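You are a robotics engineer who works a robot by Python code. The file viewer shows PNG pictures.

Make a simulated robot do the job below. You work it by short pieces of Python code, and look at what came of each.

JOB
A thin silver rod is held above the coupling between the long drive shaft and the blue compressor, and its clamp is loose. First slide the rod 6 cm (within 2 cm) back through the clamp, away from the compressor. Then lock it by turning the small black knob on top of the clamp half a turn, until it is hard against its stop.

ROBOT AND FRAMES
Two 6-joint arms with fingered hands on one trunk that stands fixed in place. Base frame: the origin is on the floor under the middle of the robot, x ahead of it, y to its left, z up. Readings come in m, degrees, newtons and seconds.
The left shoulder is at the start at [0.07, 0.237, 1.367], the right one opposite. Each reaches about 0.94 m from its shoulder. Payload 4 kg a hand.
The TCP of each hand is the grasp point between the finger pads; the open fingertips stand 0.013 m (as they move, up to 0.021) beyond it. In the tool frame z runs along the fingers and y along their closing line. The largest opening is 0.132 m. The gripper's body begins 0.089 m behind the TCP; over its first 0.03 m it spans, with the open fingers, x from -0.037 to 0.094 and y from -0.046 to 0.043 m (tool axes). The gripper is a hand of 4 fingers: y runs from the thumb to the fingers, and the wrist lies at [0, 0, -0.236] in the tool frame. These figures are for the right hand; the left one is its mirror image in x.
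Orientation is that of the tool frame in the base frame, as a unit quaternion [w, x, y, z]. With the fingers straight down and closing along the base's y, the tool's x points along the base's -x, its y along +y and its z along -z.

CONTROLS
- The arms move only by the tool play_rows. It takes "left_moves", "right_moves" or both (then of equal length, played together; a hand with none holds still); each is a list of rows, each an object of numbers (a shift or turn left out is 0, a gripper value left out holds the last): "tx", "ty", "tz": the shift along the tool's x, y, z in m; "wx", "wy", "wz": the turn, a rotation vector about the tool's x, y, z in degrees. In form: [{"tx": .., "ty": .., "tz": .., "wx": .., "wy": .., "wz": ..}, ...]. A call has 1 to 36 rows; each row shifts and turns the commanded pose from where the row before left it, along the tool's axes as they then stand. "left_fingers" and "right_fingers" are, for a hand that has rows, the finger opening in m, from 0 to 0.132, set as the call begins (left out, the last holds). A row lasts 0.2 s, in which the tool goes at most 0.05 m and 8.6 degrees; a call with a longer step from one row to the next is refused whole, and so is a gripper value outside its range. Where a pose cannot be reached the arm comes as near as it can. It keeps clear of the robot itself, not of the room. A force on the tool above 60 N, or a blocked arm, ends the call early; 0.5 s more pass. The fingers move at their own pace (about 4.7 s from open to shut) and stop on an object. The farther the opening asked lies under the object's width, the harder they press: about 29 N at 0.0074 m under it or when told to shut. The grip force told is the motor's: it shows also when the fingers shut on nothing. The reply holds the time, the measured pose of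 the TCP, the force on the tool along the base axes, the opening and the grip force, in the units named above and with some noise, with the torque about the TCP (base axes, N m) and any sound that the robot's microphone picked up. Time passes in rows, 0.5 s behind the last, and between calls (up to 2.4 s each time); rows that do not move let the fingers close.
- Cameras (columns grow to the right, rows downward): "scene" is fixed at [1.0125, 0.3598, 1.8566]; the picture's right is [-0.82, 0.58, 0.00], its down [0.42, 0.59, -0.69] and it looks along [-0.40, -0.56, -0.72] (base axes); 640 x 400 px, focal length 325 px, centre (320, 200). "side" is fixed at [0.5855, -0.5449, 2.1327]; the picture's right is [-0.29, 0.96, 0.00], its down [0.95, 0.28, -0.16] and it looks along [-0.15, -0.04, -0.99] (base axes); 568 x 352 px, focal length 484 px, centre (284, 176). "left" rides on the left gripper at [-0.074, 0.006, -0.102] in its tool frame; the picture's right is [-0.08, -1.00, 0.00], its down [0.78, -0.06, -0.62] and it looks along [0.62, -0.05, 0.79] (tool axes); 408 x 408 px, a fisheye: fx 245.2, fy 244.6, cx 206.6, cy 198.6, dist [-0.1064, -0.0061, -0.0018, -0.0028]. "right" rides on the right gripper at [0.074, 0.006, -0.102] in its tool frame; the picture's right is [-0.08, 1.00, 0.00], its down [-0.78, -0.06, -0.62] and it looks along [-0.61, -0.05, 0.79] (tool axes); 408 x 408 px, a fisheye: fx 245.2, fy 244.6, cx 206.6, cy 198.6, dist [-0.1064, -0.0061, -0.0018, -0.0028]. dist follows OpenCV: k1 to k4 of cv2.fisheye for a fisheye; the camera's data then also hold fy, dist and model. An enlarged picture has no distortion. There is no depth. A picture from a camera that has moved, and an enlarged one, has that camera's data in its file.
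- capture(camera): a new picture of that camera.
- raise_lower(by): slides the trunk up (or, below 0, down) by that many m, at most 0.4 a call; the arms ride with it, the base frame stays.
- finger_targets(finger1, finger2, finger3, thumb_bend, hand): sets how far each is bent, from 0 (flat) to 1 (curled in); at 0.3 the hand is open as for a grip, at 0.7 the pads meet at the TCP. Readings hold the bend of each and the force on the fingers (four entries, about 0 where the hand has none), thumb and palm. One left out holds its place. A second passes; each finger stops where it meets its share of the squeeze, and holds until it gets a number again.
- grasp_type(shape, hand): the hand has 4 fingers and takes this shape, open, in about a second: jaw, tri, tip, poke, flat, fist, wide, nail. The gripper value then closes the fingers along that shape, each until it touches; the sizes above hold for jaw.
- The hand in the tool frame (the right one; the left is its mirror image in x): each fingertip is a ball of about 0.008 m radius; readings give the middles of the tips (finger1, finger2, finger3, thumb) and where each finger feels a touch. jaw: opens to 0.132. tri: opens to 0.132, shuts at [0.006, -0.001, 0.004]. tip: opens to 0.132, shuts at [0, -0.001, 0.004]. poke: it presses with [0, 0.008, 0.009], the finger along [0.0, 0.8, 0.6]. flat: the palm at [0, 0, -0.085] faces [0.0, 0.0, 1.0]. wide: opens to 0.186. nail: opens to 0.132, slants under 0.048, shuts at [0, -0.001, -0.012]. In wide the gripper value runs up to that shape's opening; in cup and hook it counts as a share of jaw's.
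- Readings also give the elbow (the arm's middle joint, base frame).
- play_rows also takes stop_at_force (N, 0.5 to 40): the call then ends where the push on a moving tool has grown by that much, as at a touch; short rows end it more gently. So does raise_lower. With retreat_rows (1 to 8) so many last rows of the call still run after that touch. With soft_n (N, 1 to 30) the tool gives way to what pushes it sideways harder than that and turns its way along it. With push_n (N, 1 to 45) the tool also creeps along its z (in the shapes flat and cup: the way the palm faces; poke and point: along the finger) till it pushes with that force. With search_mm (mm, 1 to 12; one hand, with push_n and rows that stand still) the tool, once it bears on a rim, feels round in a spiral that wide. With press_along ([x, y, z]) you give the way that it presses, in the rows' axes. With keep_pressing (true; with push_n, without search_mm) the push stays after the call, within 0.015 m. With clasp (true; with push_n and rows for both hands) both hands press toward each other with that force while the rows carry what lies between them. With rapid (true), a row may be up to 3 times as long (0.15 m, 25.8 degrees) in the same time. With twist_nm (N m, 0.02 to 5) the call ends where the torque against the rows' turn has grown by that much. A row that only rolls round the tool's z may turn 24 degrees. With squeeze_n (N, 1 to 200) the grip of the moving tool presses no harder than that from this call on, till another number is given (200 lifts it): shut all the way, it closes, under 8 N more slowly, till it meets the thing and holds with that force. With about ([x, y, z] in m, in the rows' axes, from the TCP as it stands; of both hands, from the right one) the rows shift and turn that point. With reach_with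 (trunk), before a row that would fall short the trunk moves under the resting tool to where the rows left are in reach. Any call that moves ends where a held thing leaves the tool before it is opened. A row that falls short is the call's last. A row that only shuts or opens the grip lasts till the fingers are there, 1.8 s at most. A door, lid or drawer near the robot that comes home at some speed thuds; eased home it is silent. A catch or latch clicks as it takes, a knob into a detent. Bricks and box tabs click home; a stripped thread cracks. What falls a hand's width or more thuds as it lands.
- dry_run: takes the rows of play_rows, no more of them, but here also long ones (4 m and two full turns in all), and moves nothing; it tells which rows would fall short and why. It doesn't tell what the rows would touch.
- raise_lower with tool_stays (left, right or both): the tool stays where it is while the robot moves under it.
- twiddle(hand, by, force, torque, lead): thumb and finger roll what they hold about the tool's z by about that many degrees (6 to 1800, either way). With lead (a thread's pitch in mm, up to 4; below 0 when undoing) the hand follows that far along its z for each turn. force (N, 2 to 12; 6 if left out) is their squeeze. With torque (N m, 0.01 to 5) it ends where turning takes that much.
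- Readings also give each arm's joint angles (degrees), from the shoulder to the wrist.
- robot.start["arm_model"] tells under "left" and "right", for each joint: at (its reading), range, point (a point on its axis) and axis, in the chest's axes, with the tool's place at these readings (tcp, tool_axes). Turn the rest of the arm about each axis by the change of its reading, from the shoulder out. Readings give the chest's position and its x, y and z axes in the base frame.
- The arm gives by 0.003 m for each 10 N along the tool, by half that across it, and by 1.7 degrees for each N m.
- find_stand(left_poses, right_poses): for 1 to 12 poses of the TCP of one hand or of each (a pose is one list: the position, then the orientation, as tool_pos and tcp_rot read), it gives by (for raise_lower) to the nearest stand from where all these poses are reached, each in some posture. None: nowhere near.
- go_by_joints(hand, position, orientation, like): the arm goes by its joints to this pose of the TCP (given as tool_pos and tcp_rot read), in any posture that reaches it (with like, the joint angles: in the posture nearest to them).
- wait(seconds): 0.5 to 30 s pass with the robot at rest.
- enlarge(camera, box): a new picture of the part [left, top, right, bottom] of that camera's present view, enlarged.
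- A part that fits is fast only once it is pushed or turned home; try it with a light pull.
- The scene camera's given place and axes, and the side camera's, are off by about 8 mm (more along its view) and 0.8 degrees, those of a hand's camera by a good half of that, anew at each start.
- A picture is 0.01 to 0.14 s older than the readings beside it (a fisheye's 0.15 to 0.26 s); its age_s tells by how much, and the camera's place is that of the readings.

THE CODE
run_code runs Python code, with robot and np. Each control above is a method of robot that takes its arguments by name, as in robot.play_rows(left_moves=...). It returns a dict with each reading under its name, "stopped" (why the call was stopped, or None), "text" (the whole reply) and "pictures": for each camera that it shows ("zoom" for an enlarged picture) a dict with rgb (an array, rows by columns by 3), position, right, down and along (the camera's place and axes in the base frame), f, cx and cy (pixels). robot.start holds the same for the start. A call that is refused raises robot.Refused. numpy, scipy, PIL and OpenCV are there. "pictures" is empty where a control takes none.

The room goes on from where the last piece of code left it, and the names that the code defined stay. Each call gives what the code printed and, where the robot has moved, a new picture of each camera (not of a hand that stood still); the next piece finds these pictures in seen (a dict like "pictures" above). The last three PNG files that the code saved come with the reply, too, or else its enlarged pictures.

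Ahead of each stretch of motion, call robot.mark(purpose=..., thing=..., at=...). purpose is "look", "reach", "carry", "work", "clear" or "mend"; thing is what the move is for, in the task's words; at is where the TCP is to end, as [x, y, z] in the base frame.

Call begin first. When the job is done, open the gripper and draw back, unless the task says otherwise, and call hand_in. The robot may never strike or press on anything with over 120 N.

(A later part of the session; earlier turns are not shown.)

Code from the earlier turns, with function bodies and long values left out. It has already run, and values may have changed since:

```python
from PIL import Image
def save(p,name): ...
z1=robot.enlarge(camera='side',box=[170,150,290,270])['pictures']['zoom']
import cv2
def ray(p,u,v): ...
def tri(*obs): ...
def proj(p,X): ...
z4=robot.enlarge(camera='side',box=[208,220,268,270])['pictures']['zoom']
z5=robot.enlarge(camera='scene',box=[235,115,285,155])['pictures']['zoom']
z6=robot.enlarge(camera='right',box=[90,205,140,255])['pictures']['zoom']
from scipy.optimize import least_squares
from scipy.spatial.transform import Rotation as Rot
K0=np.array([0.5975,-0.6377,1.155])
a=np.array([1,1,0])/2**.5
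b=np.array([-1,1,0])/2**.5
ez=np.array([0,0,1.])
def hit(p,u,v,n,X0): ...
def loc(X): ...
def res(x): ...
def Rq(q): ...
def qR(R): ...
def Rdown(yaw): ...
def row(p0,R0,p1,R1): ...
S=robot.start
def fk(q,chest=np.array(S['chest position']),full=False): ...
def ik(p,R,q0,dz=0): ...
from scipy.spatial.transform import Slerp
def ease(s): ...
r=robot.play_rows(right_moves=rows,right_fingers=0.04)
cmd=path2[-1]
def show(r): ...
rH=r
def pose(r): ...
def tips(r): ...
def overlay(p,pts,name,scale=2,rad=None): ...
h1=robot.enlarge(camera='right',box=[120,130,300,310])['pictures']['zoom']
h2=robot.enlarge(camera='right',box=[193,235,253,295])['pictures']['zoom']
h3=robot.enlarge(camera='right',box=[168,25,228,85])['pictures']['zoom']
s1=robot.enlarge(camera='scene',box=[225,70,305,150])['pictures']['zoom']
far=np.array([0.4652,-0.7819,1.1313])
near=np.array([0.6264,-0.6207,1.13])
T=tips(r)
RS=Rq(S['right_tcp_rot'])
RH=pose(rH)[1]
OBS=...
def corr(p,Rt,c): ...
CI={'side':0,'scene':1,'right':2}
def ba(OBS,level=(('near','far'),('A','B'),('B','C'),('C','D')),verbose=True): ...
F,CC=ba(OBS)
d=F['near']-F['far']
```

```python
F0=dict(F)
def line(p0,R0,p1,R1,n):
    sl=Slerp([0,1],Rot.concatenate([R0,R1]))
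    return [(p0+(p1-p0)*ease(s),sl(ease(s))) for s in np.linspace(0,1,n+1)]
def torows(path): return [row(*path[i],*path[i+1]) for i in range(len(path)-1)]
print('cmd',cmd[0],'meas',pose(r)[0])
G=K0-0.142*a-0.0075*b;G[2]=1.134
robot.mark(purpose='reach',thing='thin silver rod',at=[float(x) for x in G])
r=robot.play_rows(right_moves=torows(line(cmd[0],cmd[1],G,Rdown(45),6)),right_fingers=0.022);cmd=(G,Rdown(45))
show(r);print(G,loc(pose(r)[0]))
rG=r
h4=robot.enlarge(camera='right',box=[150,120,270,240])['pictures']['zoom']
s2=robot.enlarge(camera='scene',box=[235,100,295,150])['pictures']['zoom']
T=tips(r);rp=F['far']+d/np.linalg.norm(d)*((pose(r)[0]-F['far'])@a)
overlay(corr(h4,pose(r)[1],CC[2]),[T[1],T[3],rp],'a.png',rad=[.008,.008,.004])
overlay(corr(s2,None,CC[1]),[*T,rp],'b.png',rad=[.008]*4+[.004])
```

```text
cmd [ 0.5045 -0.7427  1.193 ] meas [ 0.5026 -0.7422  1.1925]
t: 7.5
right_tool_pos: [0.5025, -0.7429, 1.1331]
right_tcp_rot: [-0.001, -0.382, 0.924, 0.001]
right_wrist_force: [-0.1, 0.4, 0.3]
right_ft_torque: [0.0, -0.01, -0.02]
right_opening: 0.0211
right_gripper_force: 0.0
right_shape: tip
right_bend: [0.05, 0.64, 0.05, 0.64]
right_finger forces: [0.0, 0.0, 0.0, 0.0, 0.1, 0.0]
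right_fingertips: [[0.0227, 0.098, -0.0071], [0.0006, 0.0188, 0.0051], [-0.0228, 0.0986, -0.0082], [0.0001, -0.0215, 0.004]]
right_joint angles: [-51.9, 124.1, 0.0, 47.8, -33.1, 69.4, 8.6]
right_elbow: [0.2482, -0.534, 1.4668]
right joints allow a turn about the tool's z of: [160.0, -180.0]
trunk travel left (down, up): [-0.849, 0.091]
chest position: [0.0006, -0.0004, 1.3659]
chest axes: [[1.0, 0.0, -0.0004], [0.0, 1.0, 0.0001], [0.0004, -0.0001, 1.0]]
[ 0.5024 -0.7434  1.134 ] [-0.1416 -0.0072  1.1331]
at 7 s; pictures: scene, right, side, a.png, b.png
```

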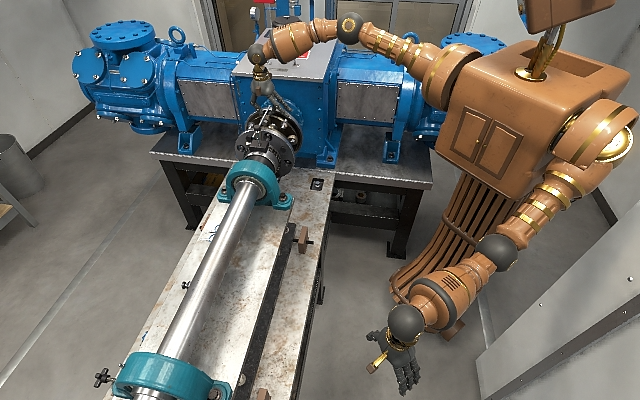

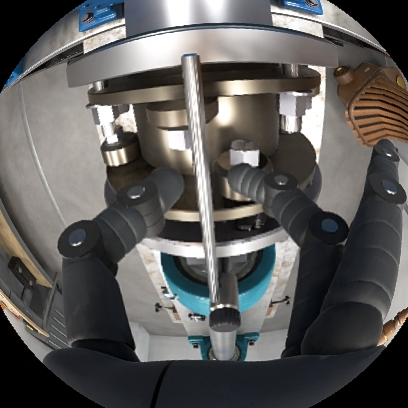

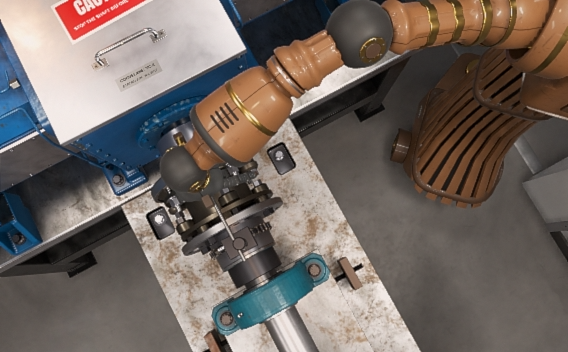

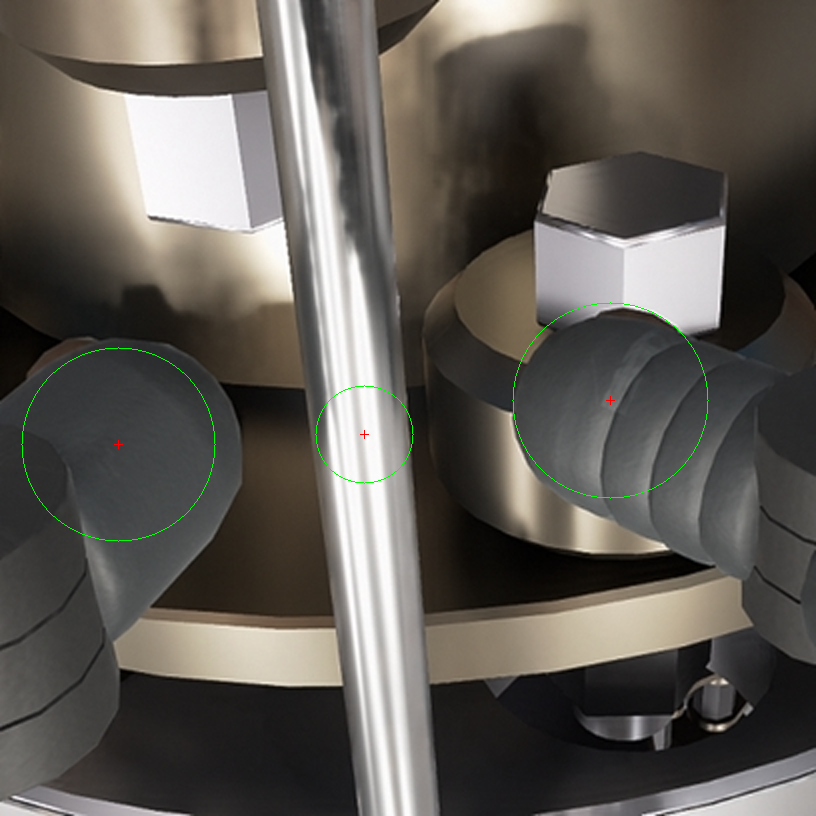

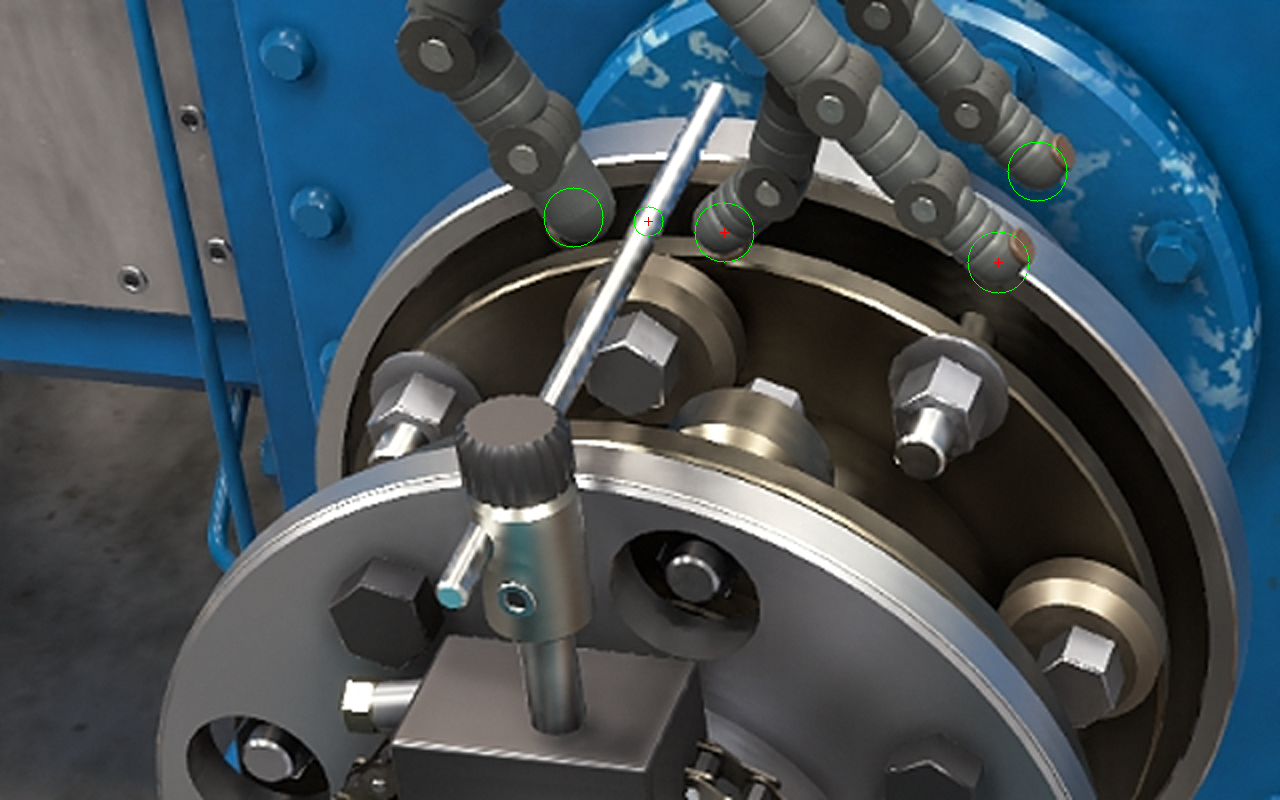

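```python
r=robot.play_rows(right_moves=[{}],right_fingers=0.0,squeeze_n=18)
show(r)
```

```text
t: 9.0
right_tool_pos: [0.5024, -0.7429, 1.1331]
right_tcp_rot: [-0.001, -0.382, 0.924, 0.001]
right_wrist_force: [-0.2, 0.6, 0.0]
right_mean force: [0.09, 0.09, 0.27]
right_ft_torque: [0.01, 0.02, 0.02]
right_opening: 0.0035
right_gripper_force: 18.4
right_shape: tip
right_bend: [0.13, 0.7, 0.13, 0.68]
right_finger forces: [0.1, 15.5, 0.0, 0.0, 15.6, 0.0]
right_fingertips: [[0.0228, 0.091, -0.0029], [0.0003, 0.0075, 0.0049], [-0.023, 0.0911, -0.0035], [0.0002, -0.0114, 0.0029]]
right_touch: [-, [-0.0005, 0.0026, 0.0056], -, [-0.0005, -0.0056, 0.005]]
right_joint angles: [-51.9, 124.0, 0.0, 47.8, -33.1, 69.4, 8.6]
right_elbow: [0.2482, -0.534, 1.4668]
right joints allow a turn about the tool's z of: [160.0, -180.0]
trunk travel left (down, up): [-0.849, 0.091]
chest position: [0.0007, -0.0004, 1.3659]
chest axes: [[1.0, 0.0, -0.0004], [0.0, 1.0, 0.0001], [0.0004, -0.0001, 1.0]]
at 9 s; pictures: scene, right, side
```

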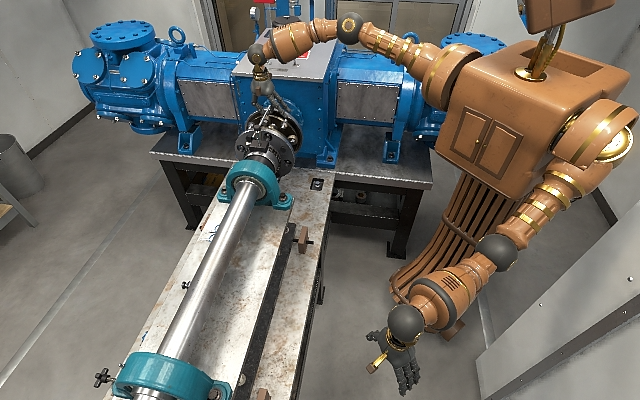

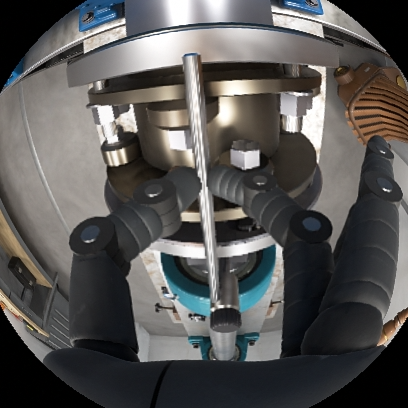

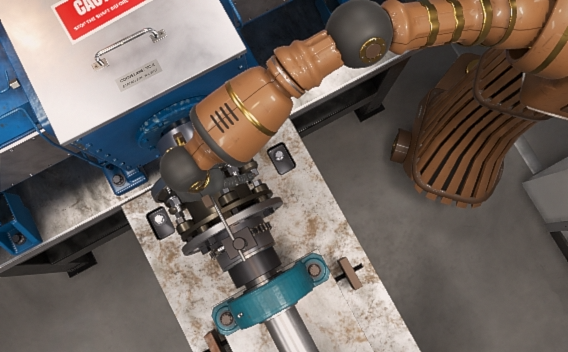

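```python
G2=G+0.0605*a
robot.mark(purpose='work',thing='thin silver rod',at=[float(x) for x in G2])
r=robot.play_rows(right_moves=torows(line(cmd[0],cmd[1],G2,Rdown(45),10)),stop_at_force=20)
show(r);print(r['stopped'],loc(pose(r)[0]))
rS=r;RSl=pose(r)[1]
s3=robot.enlarge(camera='scene',box=[225,105,295,165])['pictures']['zoom']
d3=robot.enlarge(camera='side',box=[190,200,290,300])['pictures']['zoom']
h5=robot.enlarge(camera='right',box=[175,225,275,325])['pictures']['zoom']
```

```text
t: 12.5
right_tool_pos: [0.5449, -0.7003, 1.133]
right_tcp_rot: [-0.001, -0.382, 0.924, 0.001]
right_wrist_force: [0.0, -1.1, -0.5]
right_ft_torque: [0.01, 0.01, -0.03]
right_opening: 0.0035
right_gripper_force: 17.9
right_shape: tip
right_bend: [0.25, 0.7, 0.25, 0.68]
right_finger forces: [0.0, 15.7, 0.1, 0.0, 15.8, 0.0]
right_fingertips: [[0.0232, 0.0787, 0.0028], [0.0003, 0.0075, 0.0049], [-0.0231, 0.0787, 0.0029], [0.0002, -0.0114, 0.0029]]
right_touch: [-, [0.0004, 0.0029, 0.0052], -, [-0.0004, -0.0051, 0.0051]]
right_joint angles: [-55.2, 130.2, 0.0, 48.8, -28.1, 68.0, 12.2]
right_elbow: [0.2796, -0.5106, 1.471]
right joints allow a turn about the tool's z of: [160.0, -180.0]
trunk travel left (down, up): [-0.849, 0.091]
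chest position: [0.0005, -0.0007, 1.3659]
chest axes: [[1.0, 0.0, -0.0003], [0.0, 1.0, 0.0003], [0.0003, -0.0003, 1.0]]
None [-0.0815 -0.0071  1.133 ]
at 13 s; pictures: scene, right, side, 026_zoom.png, 027_zoom.png, 028_zoom.png
```

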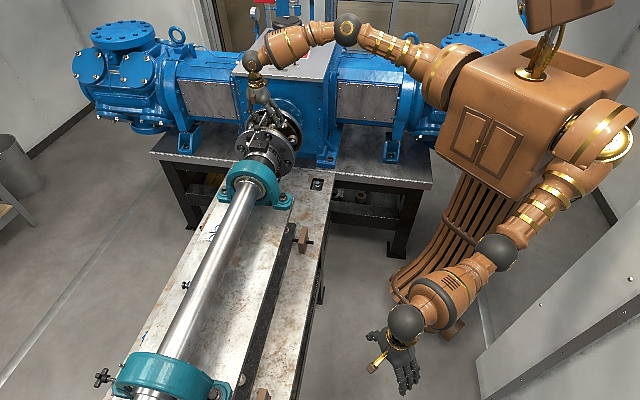

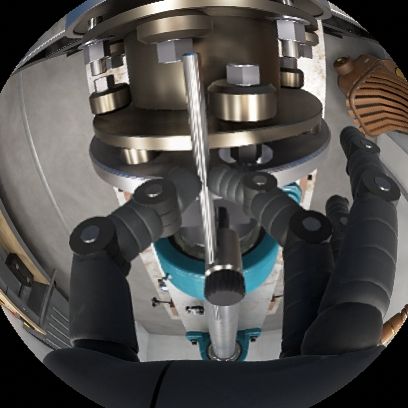

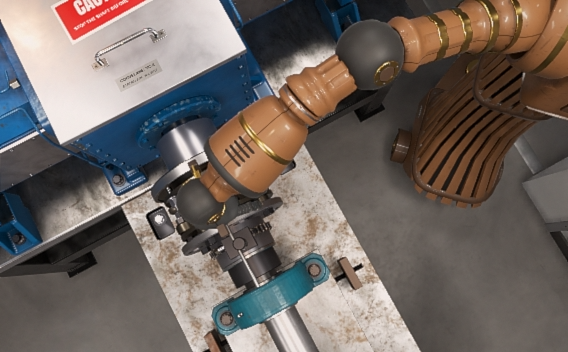

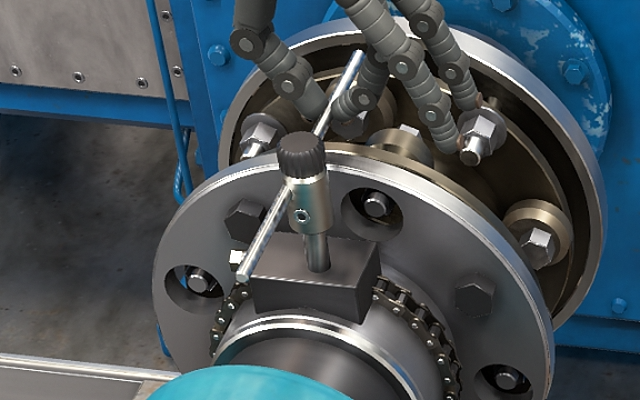

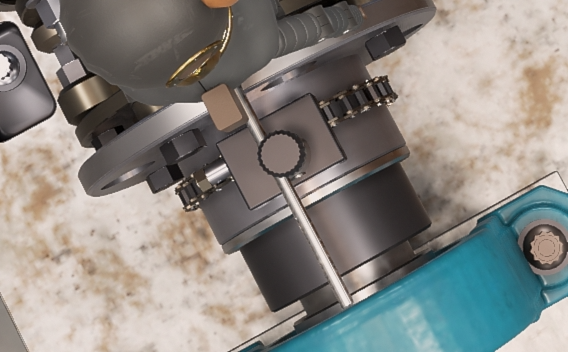

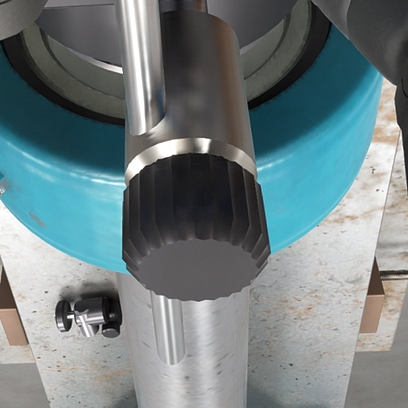

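```python
RG=pose(rG)[1]
OBS2=OBS+[('right',h5,RSl,'knob',192,269,4),('side',d3,None,'knob',281,154,1.5),('scene',s3,None,'knob',299,142,1.5),
('side',d3,None,'near2',347,305,1.5),('scene',s3,None,'near2',241,277,1.5)]
F,CC=ba(OBS2)
print('travel',(F['near2']-F['near'])@a)
hc=corr(h5,RSl,CC[2]);KN=F['knob']
dia=np.linalg.norm(hit(hc,122,258,ez,KN-[0,0,.002])-hit(hc,270,248,ez,KN-[0,0,.002]));print('dia',dia)
for n,uv in [('knob bottom',(192,153)),('chamfer',(194,222)),('ring bottom',(192,138))]:
    print(n,hit(hc,*uv,a,KN-a*dia/2))
Rk=Rdown(135)
KG=KN.copy();KG[2]=1.1535
ps=[(G2,Rdown(45)),(G2+[0,0,.045],Rdown(60)),(KG+[0,0,.03],Rk),(KG,Rk),(KG,Rdown(30)),(KG,Rdown(-85))]
print(robot.dry_run(right_moves=torows(ps))['text'])
```

```text
[-0.4  0.1  0.4 -0.4  0.8  0.3 -1.  -0.6  0.9 -0.2 -0.8  0.3 -1.3 -0.1  0.1 -0.7  0.   0.1 -0.2  0.2  0.1  0.3 -0.7  0.4 -0.   0.1 -0.  -0.2  0.5
 -0.5  0.5 -0.1 -0.2 -0.  -0.2  0.1 -0.2  0.5  0.6 -0.7  0.2 -0.2  0.1  0.2  0.1 -0.2  0.1  0.1  0.5 -0.1 -0.3  0.2 -0.4  0.3 -0.5  0.4  0.4  0.
  0.9  0.3  0.   0.   0.1  0.1 -0.1  0.1  0.1 -0. ]
[[-0.0012 -0.0006  0.003  -0.0076  0.001  -0.0017]
 [-0.001  -0.0026 -0.0006 -0.0032 -0.0022 -0.009 ]
 [-0.0044 -0.0002  0.0013  0.001   0.0032 -0.0007]]
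A [ 0.5983 -0.6933  1.0693] [-0.0388 -0.0398  1.0693] [0.0011 0.0014 0.0014]
B [ 0.5515 -0.6463  1.0694] [-0.0386  0.0264  1.0694] [0.0011 0.0013 0.0013]
C [ 0.5845 -0.6127  1.0695] [0.0085 0.0269 1.0695] [0.0011 0.0013 0.0013]
D [ 0.6309 -0.6605  1.0695] [ 0.0075 -0.0398  1.0695] [0.0011 0.0013 0.0014]
far [ 0.4564 -0.7905  1.1296] [-0.2079 -0.0083  1.1296] [0.001  0.0011 0.0013]
knob [ 0.5922 -0.6441  1.1569] [-0.0083 -0.0007  1.1569] [0.0008 0.001  0.001 ]
near [ 0.6222 -0.6261  1.1296] [ 0.0256 -0.0092  1.1296] [0.001  0.0012 0.0013]
near2 [ 0.6641 -0.5846  1.1297] [ 0.0847 -0.0096  1.1297] [0.0012 0.0016 0.0018]
travel 0.05901595952994358
dia 0.027392190394930654
knob bottom [ 0.582  -0.6533  1.1412]
chamfer [ 0.5824 -0.6537  1.1554]
ring bottom [ 0.5818 -0.6531  1.1379]
every row is in reach
right fingertips at the last pose, as now bent (base frame): [[0.668, -0.614, 1.15], [0.598, -0.643, 1.148], [0.672, -0.66, 1.15], [0.58, -0.645, 1.15]]
at 13 s; pictures: scene, side
```

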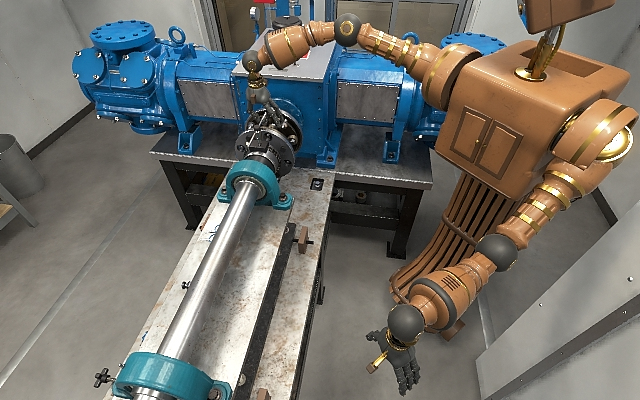

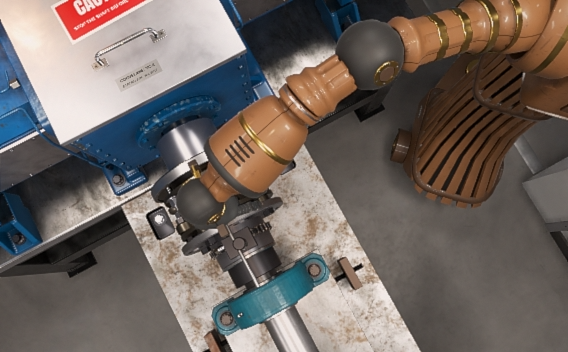

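```python
Rk=Rdown(120)
KG=np.array([0.5921,-0.6439,1.1548])+Rk.apply([0,0.0012,0])
N=18;path=[];P0=G2;P1=G2+[0,0,.075];P2=KG+[0,0,.065];P3=KG
for s in np.linspace(0,1,N+1):
    u=ease(s)*0.6+0.4*s
    p=(1-u)**3*P0+3*(1-u)**2*u*P1+3*(1-u)*u*u*P2+u**3*P3
    w=ease(np.clip((u-0.08)/0.76,0,1));p[:2]=P0[:2]+(P3-P0)[:2]*w
    path.append((p,Rdown(45+75*ease(np.clip((s-0.1)/0.78,0,1)))))
rows=torows(path)
print(max(np.linalg.norm([x['wx'],x['wy'],x['wz']]) for x in rows))
def dknob(X):
    dr=max(np.linalg.norm((X-KN)[:2])-.0137,0);dz=max(X[2]-KN[2],0);return np.hypot(dr,dz)
cl=[min(dknob(p+R.apply(t)) for t in ([0,.031,.005],[0,-.033,.004]))-.01 for p,R in path];print(np.round(cl,3))
print(robot.dry_run(right_moves=rows)['text'])
assert min(cl)>0.005
robot.mark(purpose='clear',thing='thin silver rod',at=[float(x) for x in G2])
r=robot.play_rows(right_moves=[{}],right_fingers=0.016)
print(r['right_opening'],r['right_finger forces'])
robot.mark(purpose='reach',thing='small black knob',at=[float(x) for x in KG])
r=robot.play_rows(right_moves=rows,right_fingers=0.046);cmd=(KG,Rk)
show(r);print(KG);rK=r
h6=robot.enlarge(camera='right',box=[135,110,285,260])['pictures']['zoom']
s4=robot.enlarge(camera='scene',box=[230,110,290,160])['pictures']['zoom']
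T=tips(r)
overlay(corr(h6,pose(r)[1],CC[2]),[T[1],T[3],KN],'a.png',rad=[.008,.008,0])
overlay(corr(s4,None,CC[1]),[*T,KN,F['near2']],'b.png',rad=[.008]*4+[0,0])
```

```text
7.982620923059729
[0.053 0.053 0.053 0.054 0.054 0.05  0.044 0.038 0.033 0.03  0.028 0.027 0.024 0.021 0.016 0.012 0.009 0.008 0.008]
every row is in reach
right fingertips at the last pose, as now bent (base frame): [[0.533, -0.703, 1.152], [0.584, -0.647, 1.15], [0.51, -0.663, 1.152], [0.6, -0.638, 1.152]]
0.0159 [0.0, 0.1, 0.1, 0.1, 0.0, 0.1]
t: 18.0
right_tool_pos: [0.5903, -0.6432, 1.1543]
right_tcp_rot: [0.0, 0.866, -0.5, -0.002]
right_wrist_force: [0.0, 0.0, 0.3]
right_ft_torque: [0.02, 0.02, -0.02]
right_opening: 0.0452
right_gripper_force: 0.1
right_shape: tip
right_bend: [0.03, 0.56, 0.03, 0.56]
right_finger forces: [0.1, 0.0, 0.1, 0.0, 0.0, 0.1]
right_fingertips: [[0.0231, 0.1004, -0.0104], [0.0001, 0.0317, 0.0051], [-0.0222, 0.101, -0.0098], [-0.0001, -0.0328, 0.0038]]
right_joint angles: [-55.8, 137.6, 0.0, 49.8, -24.1, 68.9, -57.9]
right_elbow: [0.306, -0.4772, 1.4908]
right joints allow a turn about the tool's z of: [230.0, -110.0]
trunk travel left (down, up): [-0.849, 0.091]
chest position: [0.0006, -0.0005, 1.3659]
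chest axes: [[1.0, 0.0, -0.0003], [0.0, 1.0, 0.0002], [0.0003, -0.0002, 1.0]]
[ 0.5911 -0.6445  1.1548]
at 18 s; pictures: scene, right, side, a.png, b.png
```

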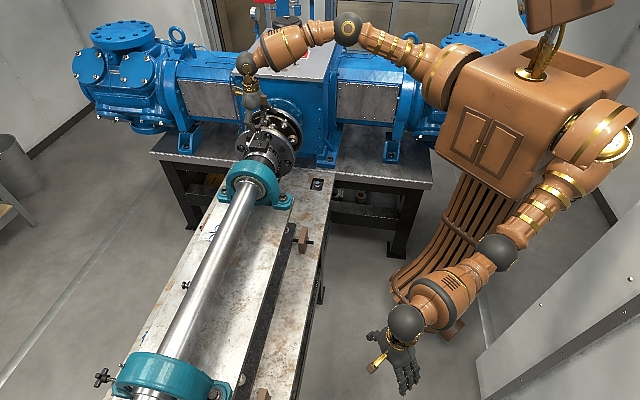

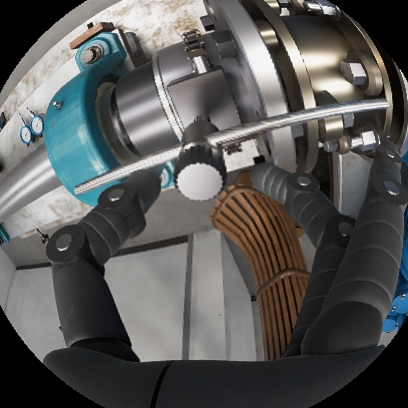

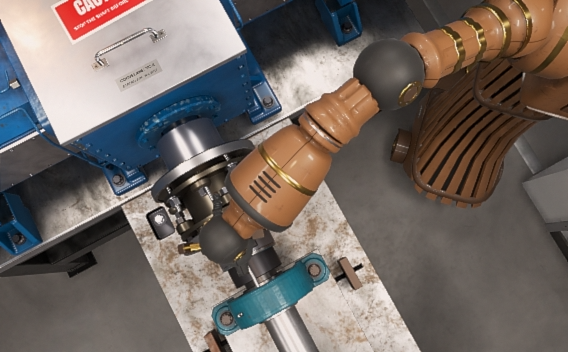

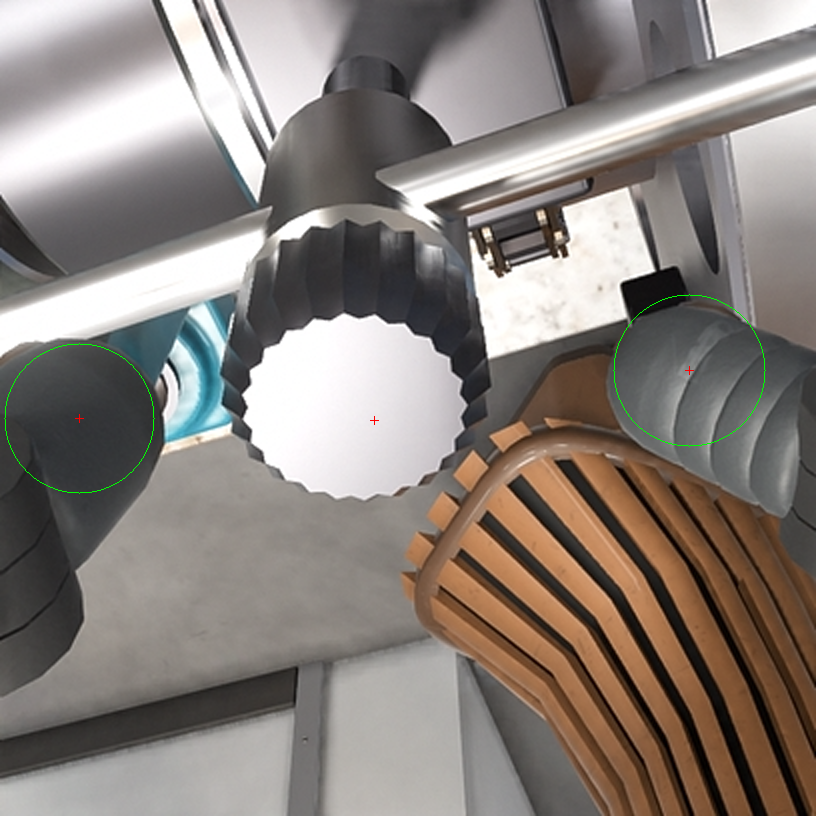

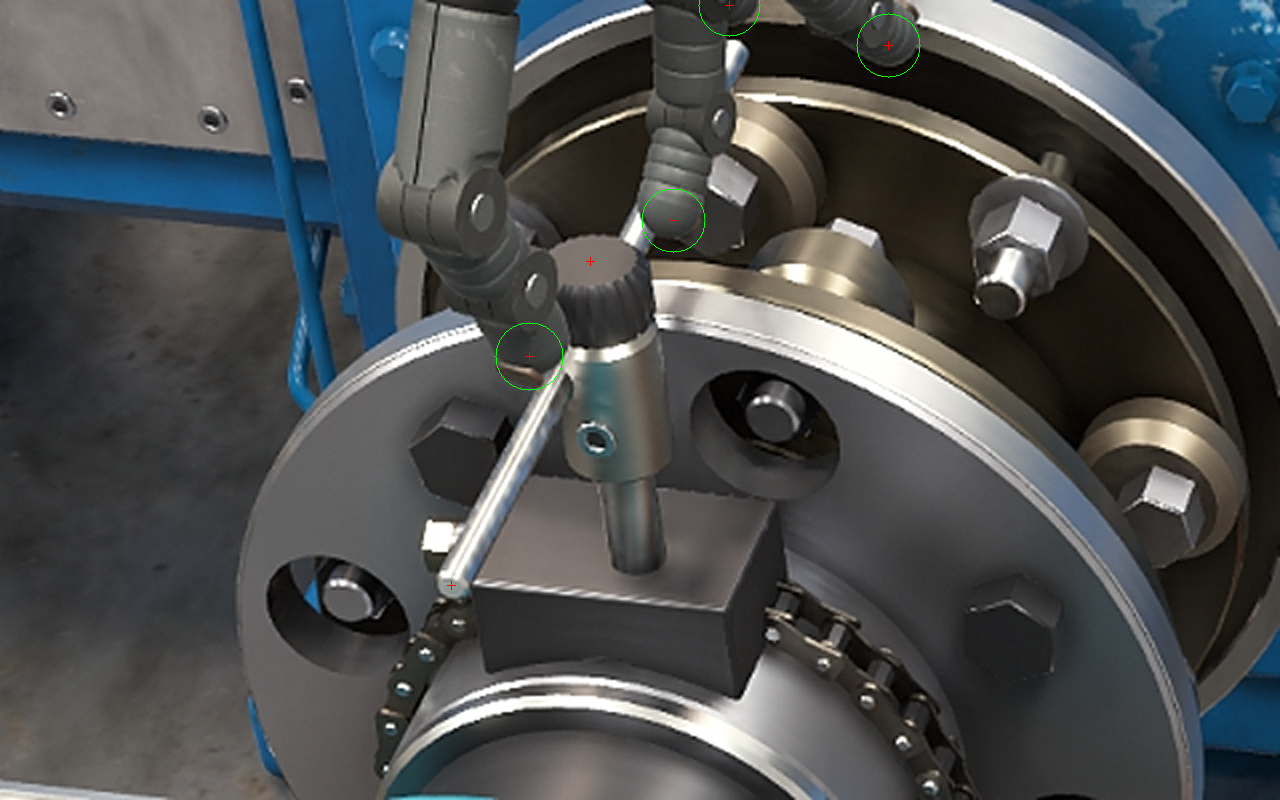

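```python
RK=pose(rK)[1];TK=tips(rK)
OBS3=OBS2+[('right',h6,RK,'knob',177.5,203,1.5),('right',h6,RK,TK[1],342,188,3),('scene',s4,None,TK[1],335,109,3),('scene',s4,None,TK[2],444,20,3)]
F,CC=ba(OBS3);KN=F['knob']
print('knob in tool',RK.inv().apply(KN-pose(rK)[0]))
print('cmd-meas in tool',RK.inv().apply(cmd[0]-pose(rK)[0]))
print(RK.inv().apply(h6['position']-pose(rK)[0]),RSl.inv().apply(h5['position']-pose(rS)[0]),RH.inv().apply(h1['position']-pose(rH)[0]))
```

```text
[-0.6  0.4  0.1  0.3  1.   0.3 -1.9 -0.8  0.9 -0.3 -0.9  0.1 -1.2  0.2  0.3 -0.7  0.2  0.5 -0.4  0.2  0.   0.2 -0.8  0.2  0.  -0.1  0.1 -0.3  0.5
 -0.5  0.4 -0.  -0.3 -0.  -0.2  0.  -0.1  0.5  0.7 -0.7  0.3 -0.2 -0.1  0.3 -0.1 -0.2  0.3 -0.5  0.6 -0.6 -0.3 -0.3 -0.4 -0.1 -1.2  0.2  0.3 -0.3
 -0.1 -0.  -0.1  0.2 -0.1  0.7 -0.1  0.1  0.1 -0.   0.7  1.1  0.7 -1.6  0.6 -0.5  0.   0.2]
[[ 0.0007 -0.0009  0.0024 -0.0066  0.002  -0.0031]
 [ 0.0026  0.0005  0.0004 -0.0025  0.0001 -0.009 ]
 [-0.0057  0.0003  0.0024  0.0008  0.0039 -0.0002]]
A [ 0.5989 -0.6926  1.0682] [-0.0378 -0.0398  1.0682] [0.0009 0.0011 0.0012]
B [ 0.5522 -0.6456  1.0684] [-0.0376  0.0265  1.0684] [0.0009 0.001  0.0012]
C [ 0.5851 -0.6119  1.0684] [0.0095 0.027  1.0684] [0.0009 0.0009 0.0011]
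D [ 0.6316 -0.6597  1.0684] [ 0.0085 -0.0397  1.0684] [0.0009 0.001  0.0012]
far [ 0.4569 -0.7895  1.1288] [-0.2067 -0.0079  1.1288] [0.0007 0.0009 0.0011]
knob [ 0.5932 -0.6435  1.1555] [-0.0072 -0.0011  1.1555] [0.0005 0.0005 0.0008]
near [ 0.623  -0.6254  1.1287] [ 0.0267 -0.0093  1.1287] [0.0008 0.0009 0.0011]
near2 [ 0.665  -0.584   1.1285] [ 0.0857 -0.0098  1.1285] [0.001  0.0013 0.0016]
knob in tool [ 0.0017 -0.0023 -0.0012]
cmd-meas in tool [ 0.0015 -0.     -0.0005]
[ 0.0739  0.0056 -0.1023] [ 0.075   0.0056 -0.1013] [ 0.0739  0.0054 -0.1015]
at 18 s; pictures: none, as the robot has not moved
```

```python
sh=np.array([0.0014,-0.001,0.001]);KG=cmd[0]+Rk.apply(sh)
robot.mark(purpose='reach',thing='small black knob',at=[float(x) for x in KG])
r=robot.play_rows(right_moves=[dict(tx=sh[0]/2,ty=sh[1]/2,tz=sh[2]/2)]*2+[{}]*4,right_fingers=0.0,squeeze_n=30);cmd=(KG,Rk)
show(r);rK2=r
h7=robot.enlarge(camera='right',box=[135,110,285,260])['pictures']['zoom']
```

```text
t: 20.9
right_tool_pos: [0.5911, -0.645, 1.1534]
right_tcp_rot: [0.0, 0.867, -0.499, -0.002]
right_wrist_force: [0.5, 0.5, -0.6]
right_mean force: [-0.45, 0.92, 0.02]
right_ft_torque: [-0.01, 0.02, 0.06]
right_opening: 0.0219
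right_gripper_force: 13.5
right_shape: tip
right_bend: [0.17, 0.65, 0.17, 0.62]
right_finger forces: [0.1, 21.9, 0.0, 0.0, 22.8, 0.0]
right_fingertips: [[0.0225, 0.0867, 0.0004], [-0.0002, 0.0151, 0.0052], [-0.0233, 0.087, 0.0006], [-0.0002, -0.0208, 0.0031]]
right_touch: [-, [-0.0011, 0.012, 0.0048], -, [0.0015, -0.014, 0.0032]]
right_joint angles: [-56.4, 137.8, 0.0, 49.0, -23.6, 69.1, -58.2]
right_elbow: [0.3098, -0.4758, 1.4858]
right joints allow a turn about the tool's z of: [230.0, -110.0]
trunk travel left (down, up): [-0.849, 0.091]
chest position: [0.0006, -0.0004, 1.3659]
chest axes: [[1.0, 0.0, -0.0004], [0.0, 1.0, 0.0], [0.0004, 0.0, 1.0]]
at 21 s; pictures: scene, right, side, 039_zoom.png
```

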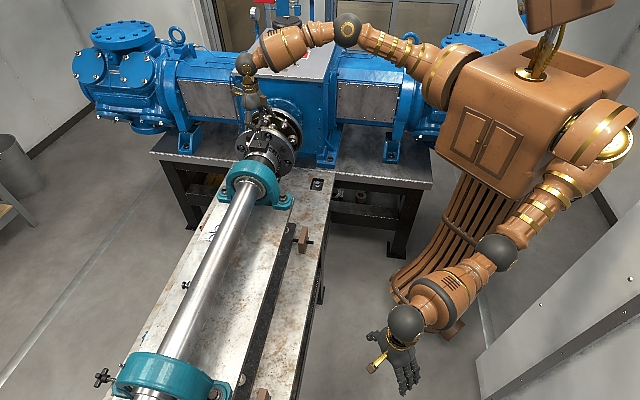

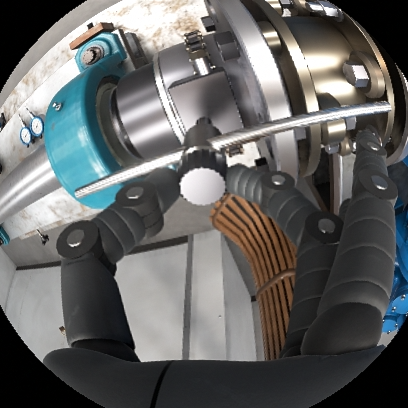

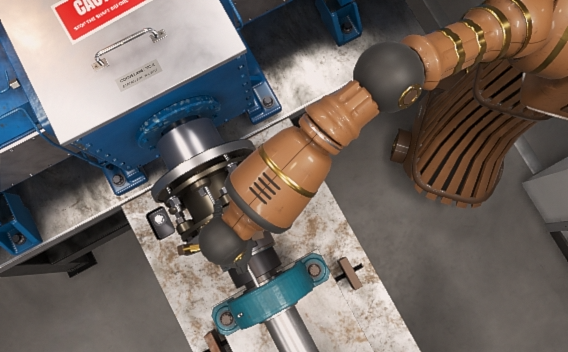

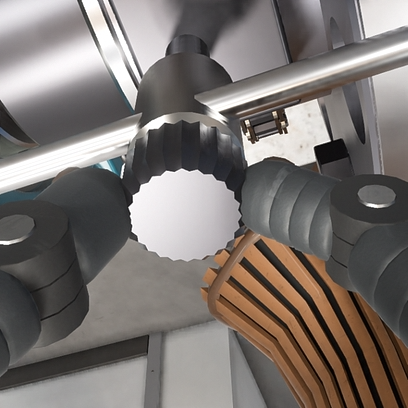

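```python
AB=[0,-0.0015,0]
def yaw(r): return (pose(r)[1]*Rdown(0).inv()).as_euler('zyx',degrees=True)[0]
robot.mark(purpose='work',thing='small black knob',at=[float(x) for x in KG])
r=robot.play_rows(right_moves=[dict(wz=w) for w in (5,8,10,10,10,10)],about=AB,twist_nm=0.35)
show(r);print(r['stopped'],yaw(rK2)-yaw(r))
h8=robot.enlarge(camera='right',box=[135,110,285,260])['pictures']['zoom'];rT1=r
def pair(ps,name):
    Image.fromarray(np.hstack([cv2.resize(np.asarray(p['rgb']).astype(np.uint8)[100:290,95:285],None,fx=3,fy=3,interpolation=cv2.INTER_CUBIC) for p in ps])).save(name)
pair([h7,h8],'a.png')
```

```text
t: 22.6
right_tool_pos: [0.5919, -0.6417, 1.1541]
right_tcp_rot: [-0.001, -0.55, 0.835, -0.003]
right_wrist_force: [0.7, 0.1, 0.4]
right_ft_torque: [0.03, 0.05, 0.06]
right_opening: 0.0219
right_gripper_force: 19.7
right_shape: tip
right_bend: [0.27, 0.65, 0.27, 0.63]
right_finger forces: [0.0, 19.9, 0.0, 0.0, 20.4, 0.0]
right_fingertips: [[0.0233, 0.0772, 0.0035], [-0.0005, 0.0178, 0.005], [-0.0231, 0.0771, 0.0038], [-0.0002, -0.0208, 0.0031]]
right_touch: [-, [-0.0007, 0.0116, 0.0047], -, [0.001, -0.0154, 0.0034]]
right_joint angles: [-55.5, 137.7, 0.0, 50.4, -24.5, 68.2, -4.2]
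right_elbow: [0.3045, -0.4779, 1.4913]
right joints allow a turn about the tool's z of: [170.0, -160.0]
trunk travel left (down, up): [-0.849, 0.091]
chest position: [0.0005, -0.0007, 1.3659]
chest axes: [[1.0, 0.0, -0.0003], [0.0, 1.0, 0.0003], [0.0003, -0.0003, 1.0]]
None 53.41070869003801
at 23 s; pictures: scene, right, side, a.png
```

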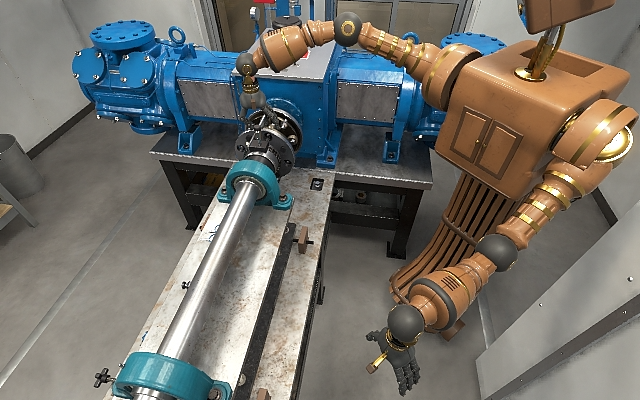

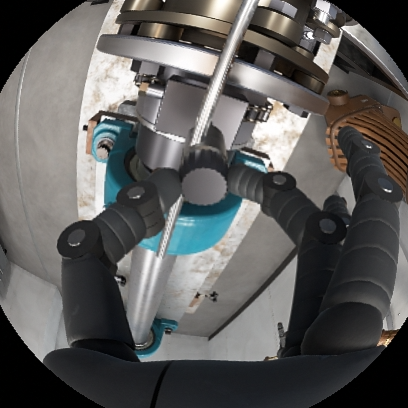

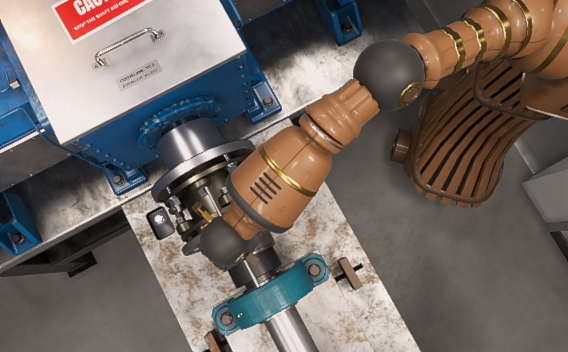

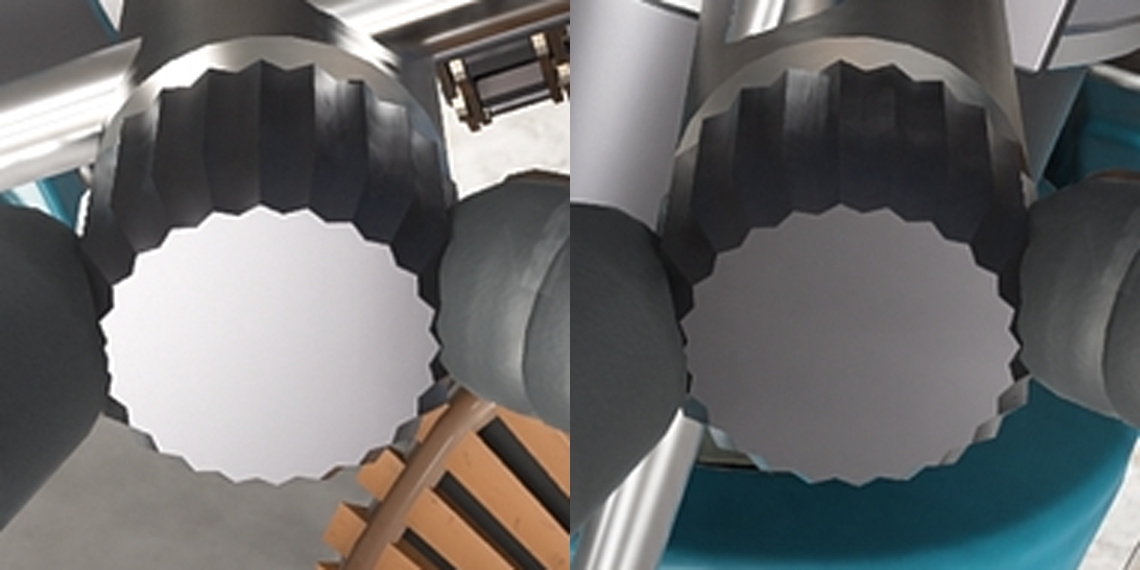

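```python
ws=[8]+[12]*7+[9,7,5,4,3]+[2]*14
print(53+sum(ws))
r=robot.play_rows(right_moves=[dict(wz=w) for w in ws],about=AB,twist_nm=0.3)
show(r);print(r['stopped'],(yaw(rK2)-yaw(r))%360)
h9=robot.enlarge(camera='right',box=[135,110,285,260])['pictures']['zoom'];rT2=r
pair([h8,h9],'a.png')
```

```text
201
t: 29.4
right_tool_pos: [0.595, -0.6434, 1.1541]
right_tcp_rot: [0.002, 0.646, 0.763, 0.0]
right_wrist_force: [-0.1, -1.3, -1.0]
right_ft_torque: [0.02, -0.05, 0.27]
right_opening: 0.0213
right_gripper_force: 28.7
right_shape: tip
right_bend: [0.27, 0.66, 0.27, 0.63]
right_finger forces: [0.0, 26.2, 0.1, 0.0, 26.7, 0.0]
right_fingertips: [[0.0233, 0.0772, 0.0035], [-0.0001, 0.0166, 0.0041], [-0.0231, 0.0771, 0.0038], [0.0003, -0.0202, 0.0027]]
right_touch: [-, [-0.0005, 0.0122, 0.0042], -, [0.0, -0.0135, 0.0028]]
right_joint angles: [-56.6, 138.0, 0.0, 48.9, -23.3, 68.7, 142.4]
right_elbow: [0.3077, -0.4756, 1.4853]
right joints allow a turn about the tool's z of: [30.0, -310.0]
trunk travel left (down, up): [-0.849, 0.091]
chest position: [0.0003, -0.0003, 1.3659]
chest axes: [[1.0, 0.0, -0.0001], [0.0, 1.0, 0.0], [0.0001, 0.0, 1.0]]
None 200.6614246793136
at 29 s; pictures: scene, right, side, a.png
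```

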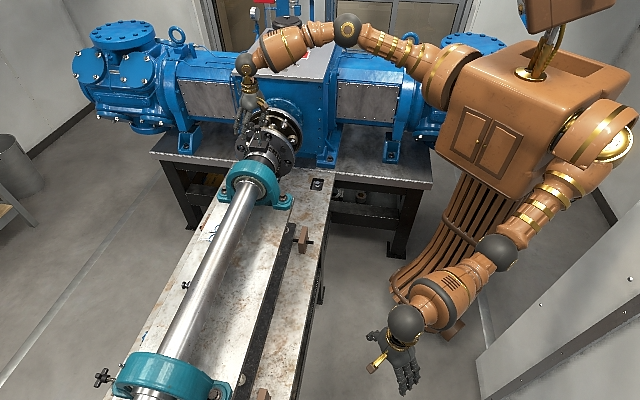

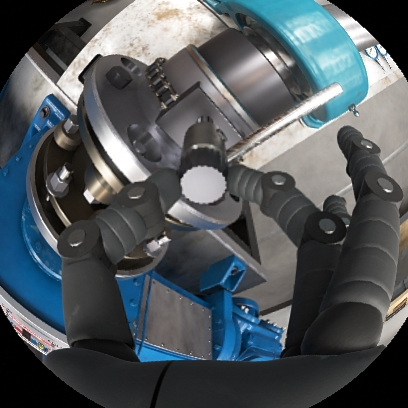

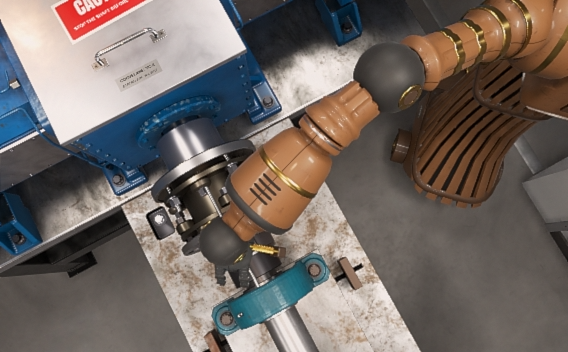

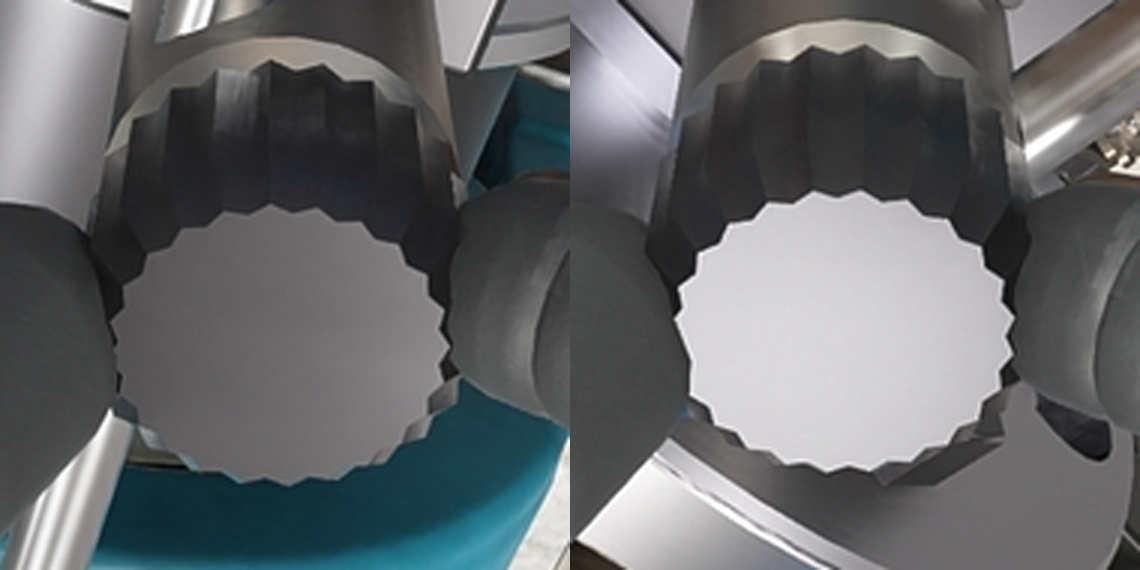

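```python
from scipy.ndimage import map_coordinates,gaussian_filter
def knurl(h,rr,c0):
    p,R=pose(rr);hc=corr(h,R,CC[2]);g=gaussian_filter(np.asarray(h['rgb']).astype(float).mean(2),0.6)
    C=hit(hc,*c0,ez,KN);th=np.linspace(0,2*np.pi,720,endpoint=False);rad=np.linspace(.009,.0135,120)
    for it in range(3):
        X=C+rad[None,:,None]*np.stack([np.cos(th),np.sin(th),0*th],1)[:,None,:]-hc['position']
        u=hc['cx']+hc['f']*(X@hc['right'])/(X@hc['along']);v=hc['cy']+hc['f']*(X@hc['down'])/(X@hc['along'])
        I=map_coordinates(g,[v,u],order=1);e=rad[np.argmin(np.gradient(gaussian_filter(I,(0,2)),axis=1),1)]
        C=C+2*np.array([np.mean(e*np.cos(th)),np.mean(e*np.sin(th)),0])
    f=np.fft.rfft(e-e.mean());n=10+np.argmax(np.abs(f[10:40]))
    return n,(-np.degrees(np.angle(f[n]))/n)%(360/n),np.abs(f[n])/360,e.mean(),C
for nm,h,rr,c in (('h6',h6,rK,(177.5,203)),('h7',h7,rK2,(185,215)),('h8',h8,rT1,(188.5,215)),('h9',h9,rT2,(187,210))):
    print(nm,round((yaw(rK2)-yaw(rr))%360,1),knurl(h,rr,c))
```

```text
h6 0.2 (np.int64(24), np.float64(14.824210876207385), np.float64(0.00024544421208613635), np.float64(0.010913707983193277), array([ 0.5934, -0.6432,  1.1555]))
h7 0.0 (np.int64(24), np.float64(12.927634248509431), np.float64(0.0002432452635951658), np.float64(0.01104873949579832), array([ 0.592 , -0.6428,  1.1555]))
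h8 53.4 (np.int64(20), np.float64(12.903478442243397), np.float64(0.00019513546327785866), np.float64(0.011358350840336135), array([ 0.5924, -0.6409,  1.1555]))
h9 200.7 (np.int64(24), np.float64(13.790875647751895), np.float64(0.00023423775737423932), np.float64(0.011143329831932773), array([ 0.5929, -0.6429,  1.1555]))
at 29 s; pictures: none, as the robot has not moved
```

```python
r=robot.play_rows(right_moves=[dict(wz=w) for w in (1.5,2,2,1.5)],about=AB,twist_nm=0.3)
show(r);print(r['stopped'],(yaw(rK2)-yaw(r))%360)
h10=robot.enlarge(camera='right',box=[135,110,285,260])['pictures']['zoom'];rT3=r
print(knurl(h10,r,(187,210)))
pair([h9,h10],'a.png')
```

```text
t: 30.5
right_tool_pos: [0.5953, -0.6435, 1.1541]
right_tcp_rot: [0.002, 0.691, 0.723, 0.001]
right_wrist_force: [-1.6, -0.8, 1.3]
right_ft_torque: [0.0, 0.0, 0.44]
right_opening: 0.0213
right_gripper_force: 28.9
right_shape: tip
right_bend: [0.27, 0.66, 0.27, 0.63]
right_finger forces: [0.0, 28.1, 0.0, 0.1, 29.3, 0.0]
right_fingertips: [[0.0233, 0.0772, 0.0035], [-0.0001, 0.0166, 0.0041], [-0.0231, 0.0771, 0.0038], [0.0003, -0.0202, 0.0027]]
right_touch: [-, [0.0004, 0.0121, 0.004], -, [0.001, -0.0143, 0.0025]]
right_joint angles: [-56.8, 138.0, 0.0, 48.5, -23.0, 69.0, 148.9]
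right_elbow: [0.3083, -0.4771, 1.4849]
right joints allow a turn about the tool's z of: [20.0, -320.0]
trunk travel left (down, up): [-0.849, 0.091]
chest position: [0.0004, -0.0007, 1.3659]
chest axes: [[1.0, 0.0, -0.0002], [0.0, 1.0, 0.0003], [0.0002, -0.0003, 1.0]]
None 207.56212928170254
(np.int64(24), np.float64(13.775484151392707), np.float64(0.0002527966325040708), np.float64(0.011230882352941176), array([ 0.5932, -0.6443,  1.1555]))
at 30 s; pictures: scene, right, side, a.png
```

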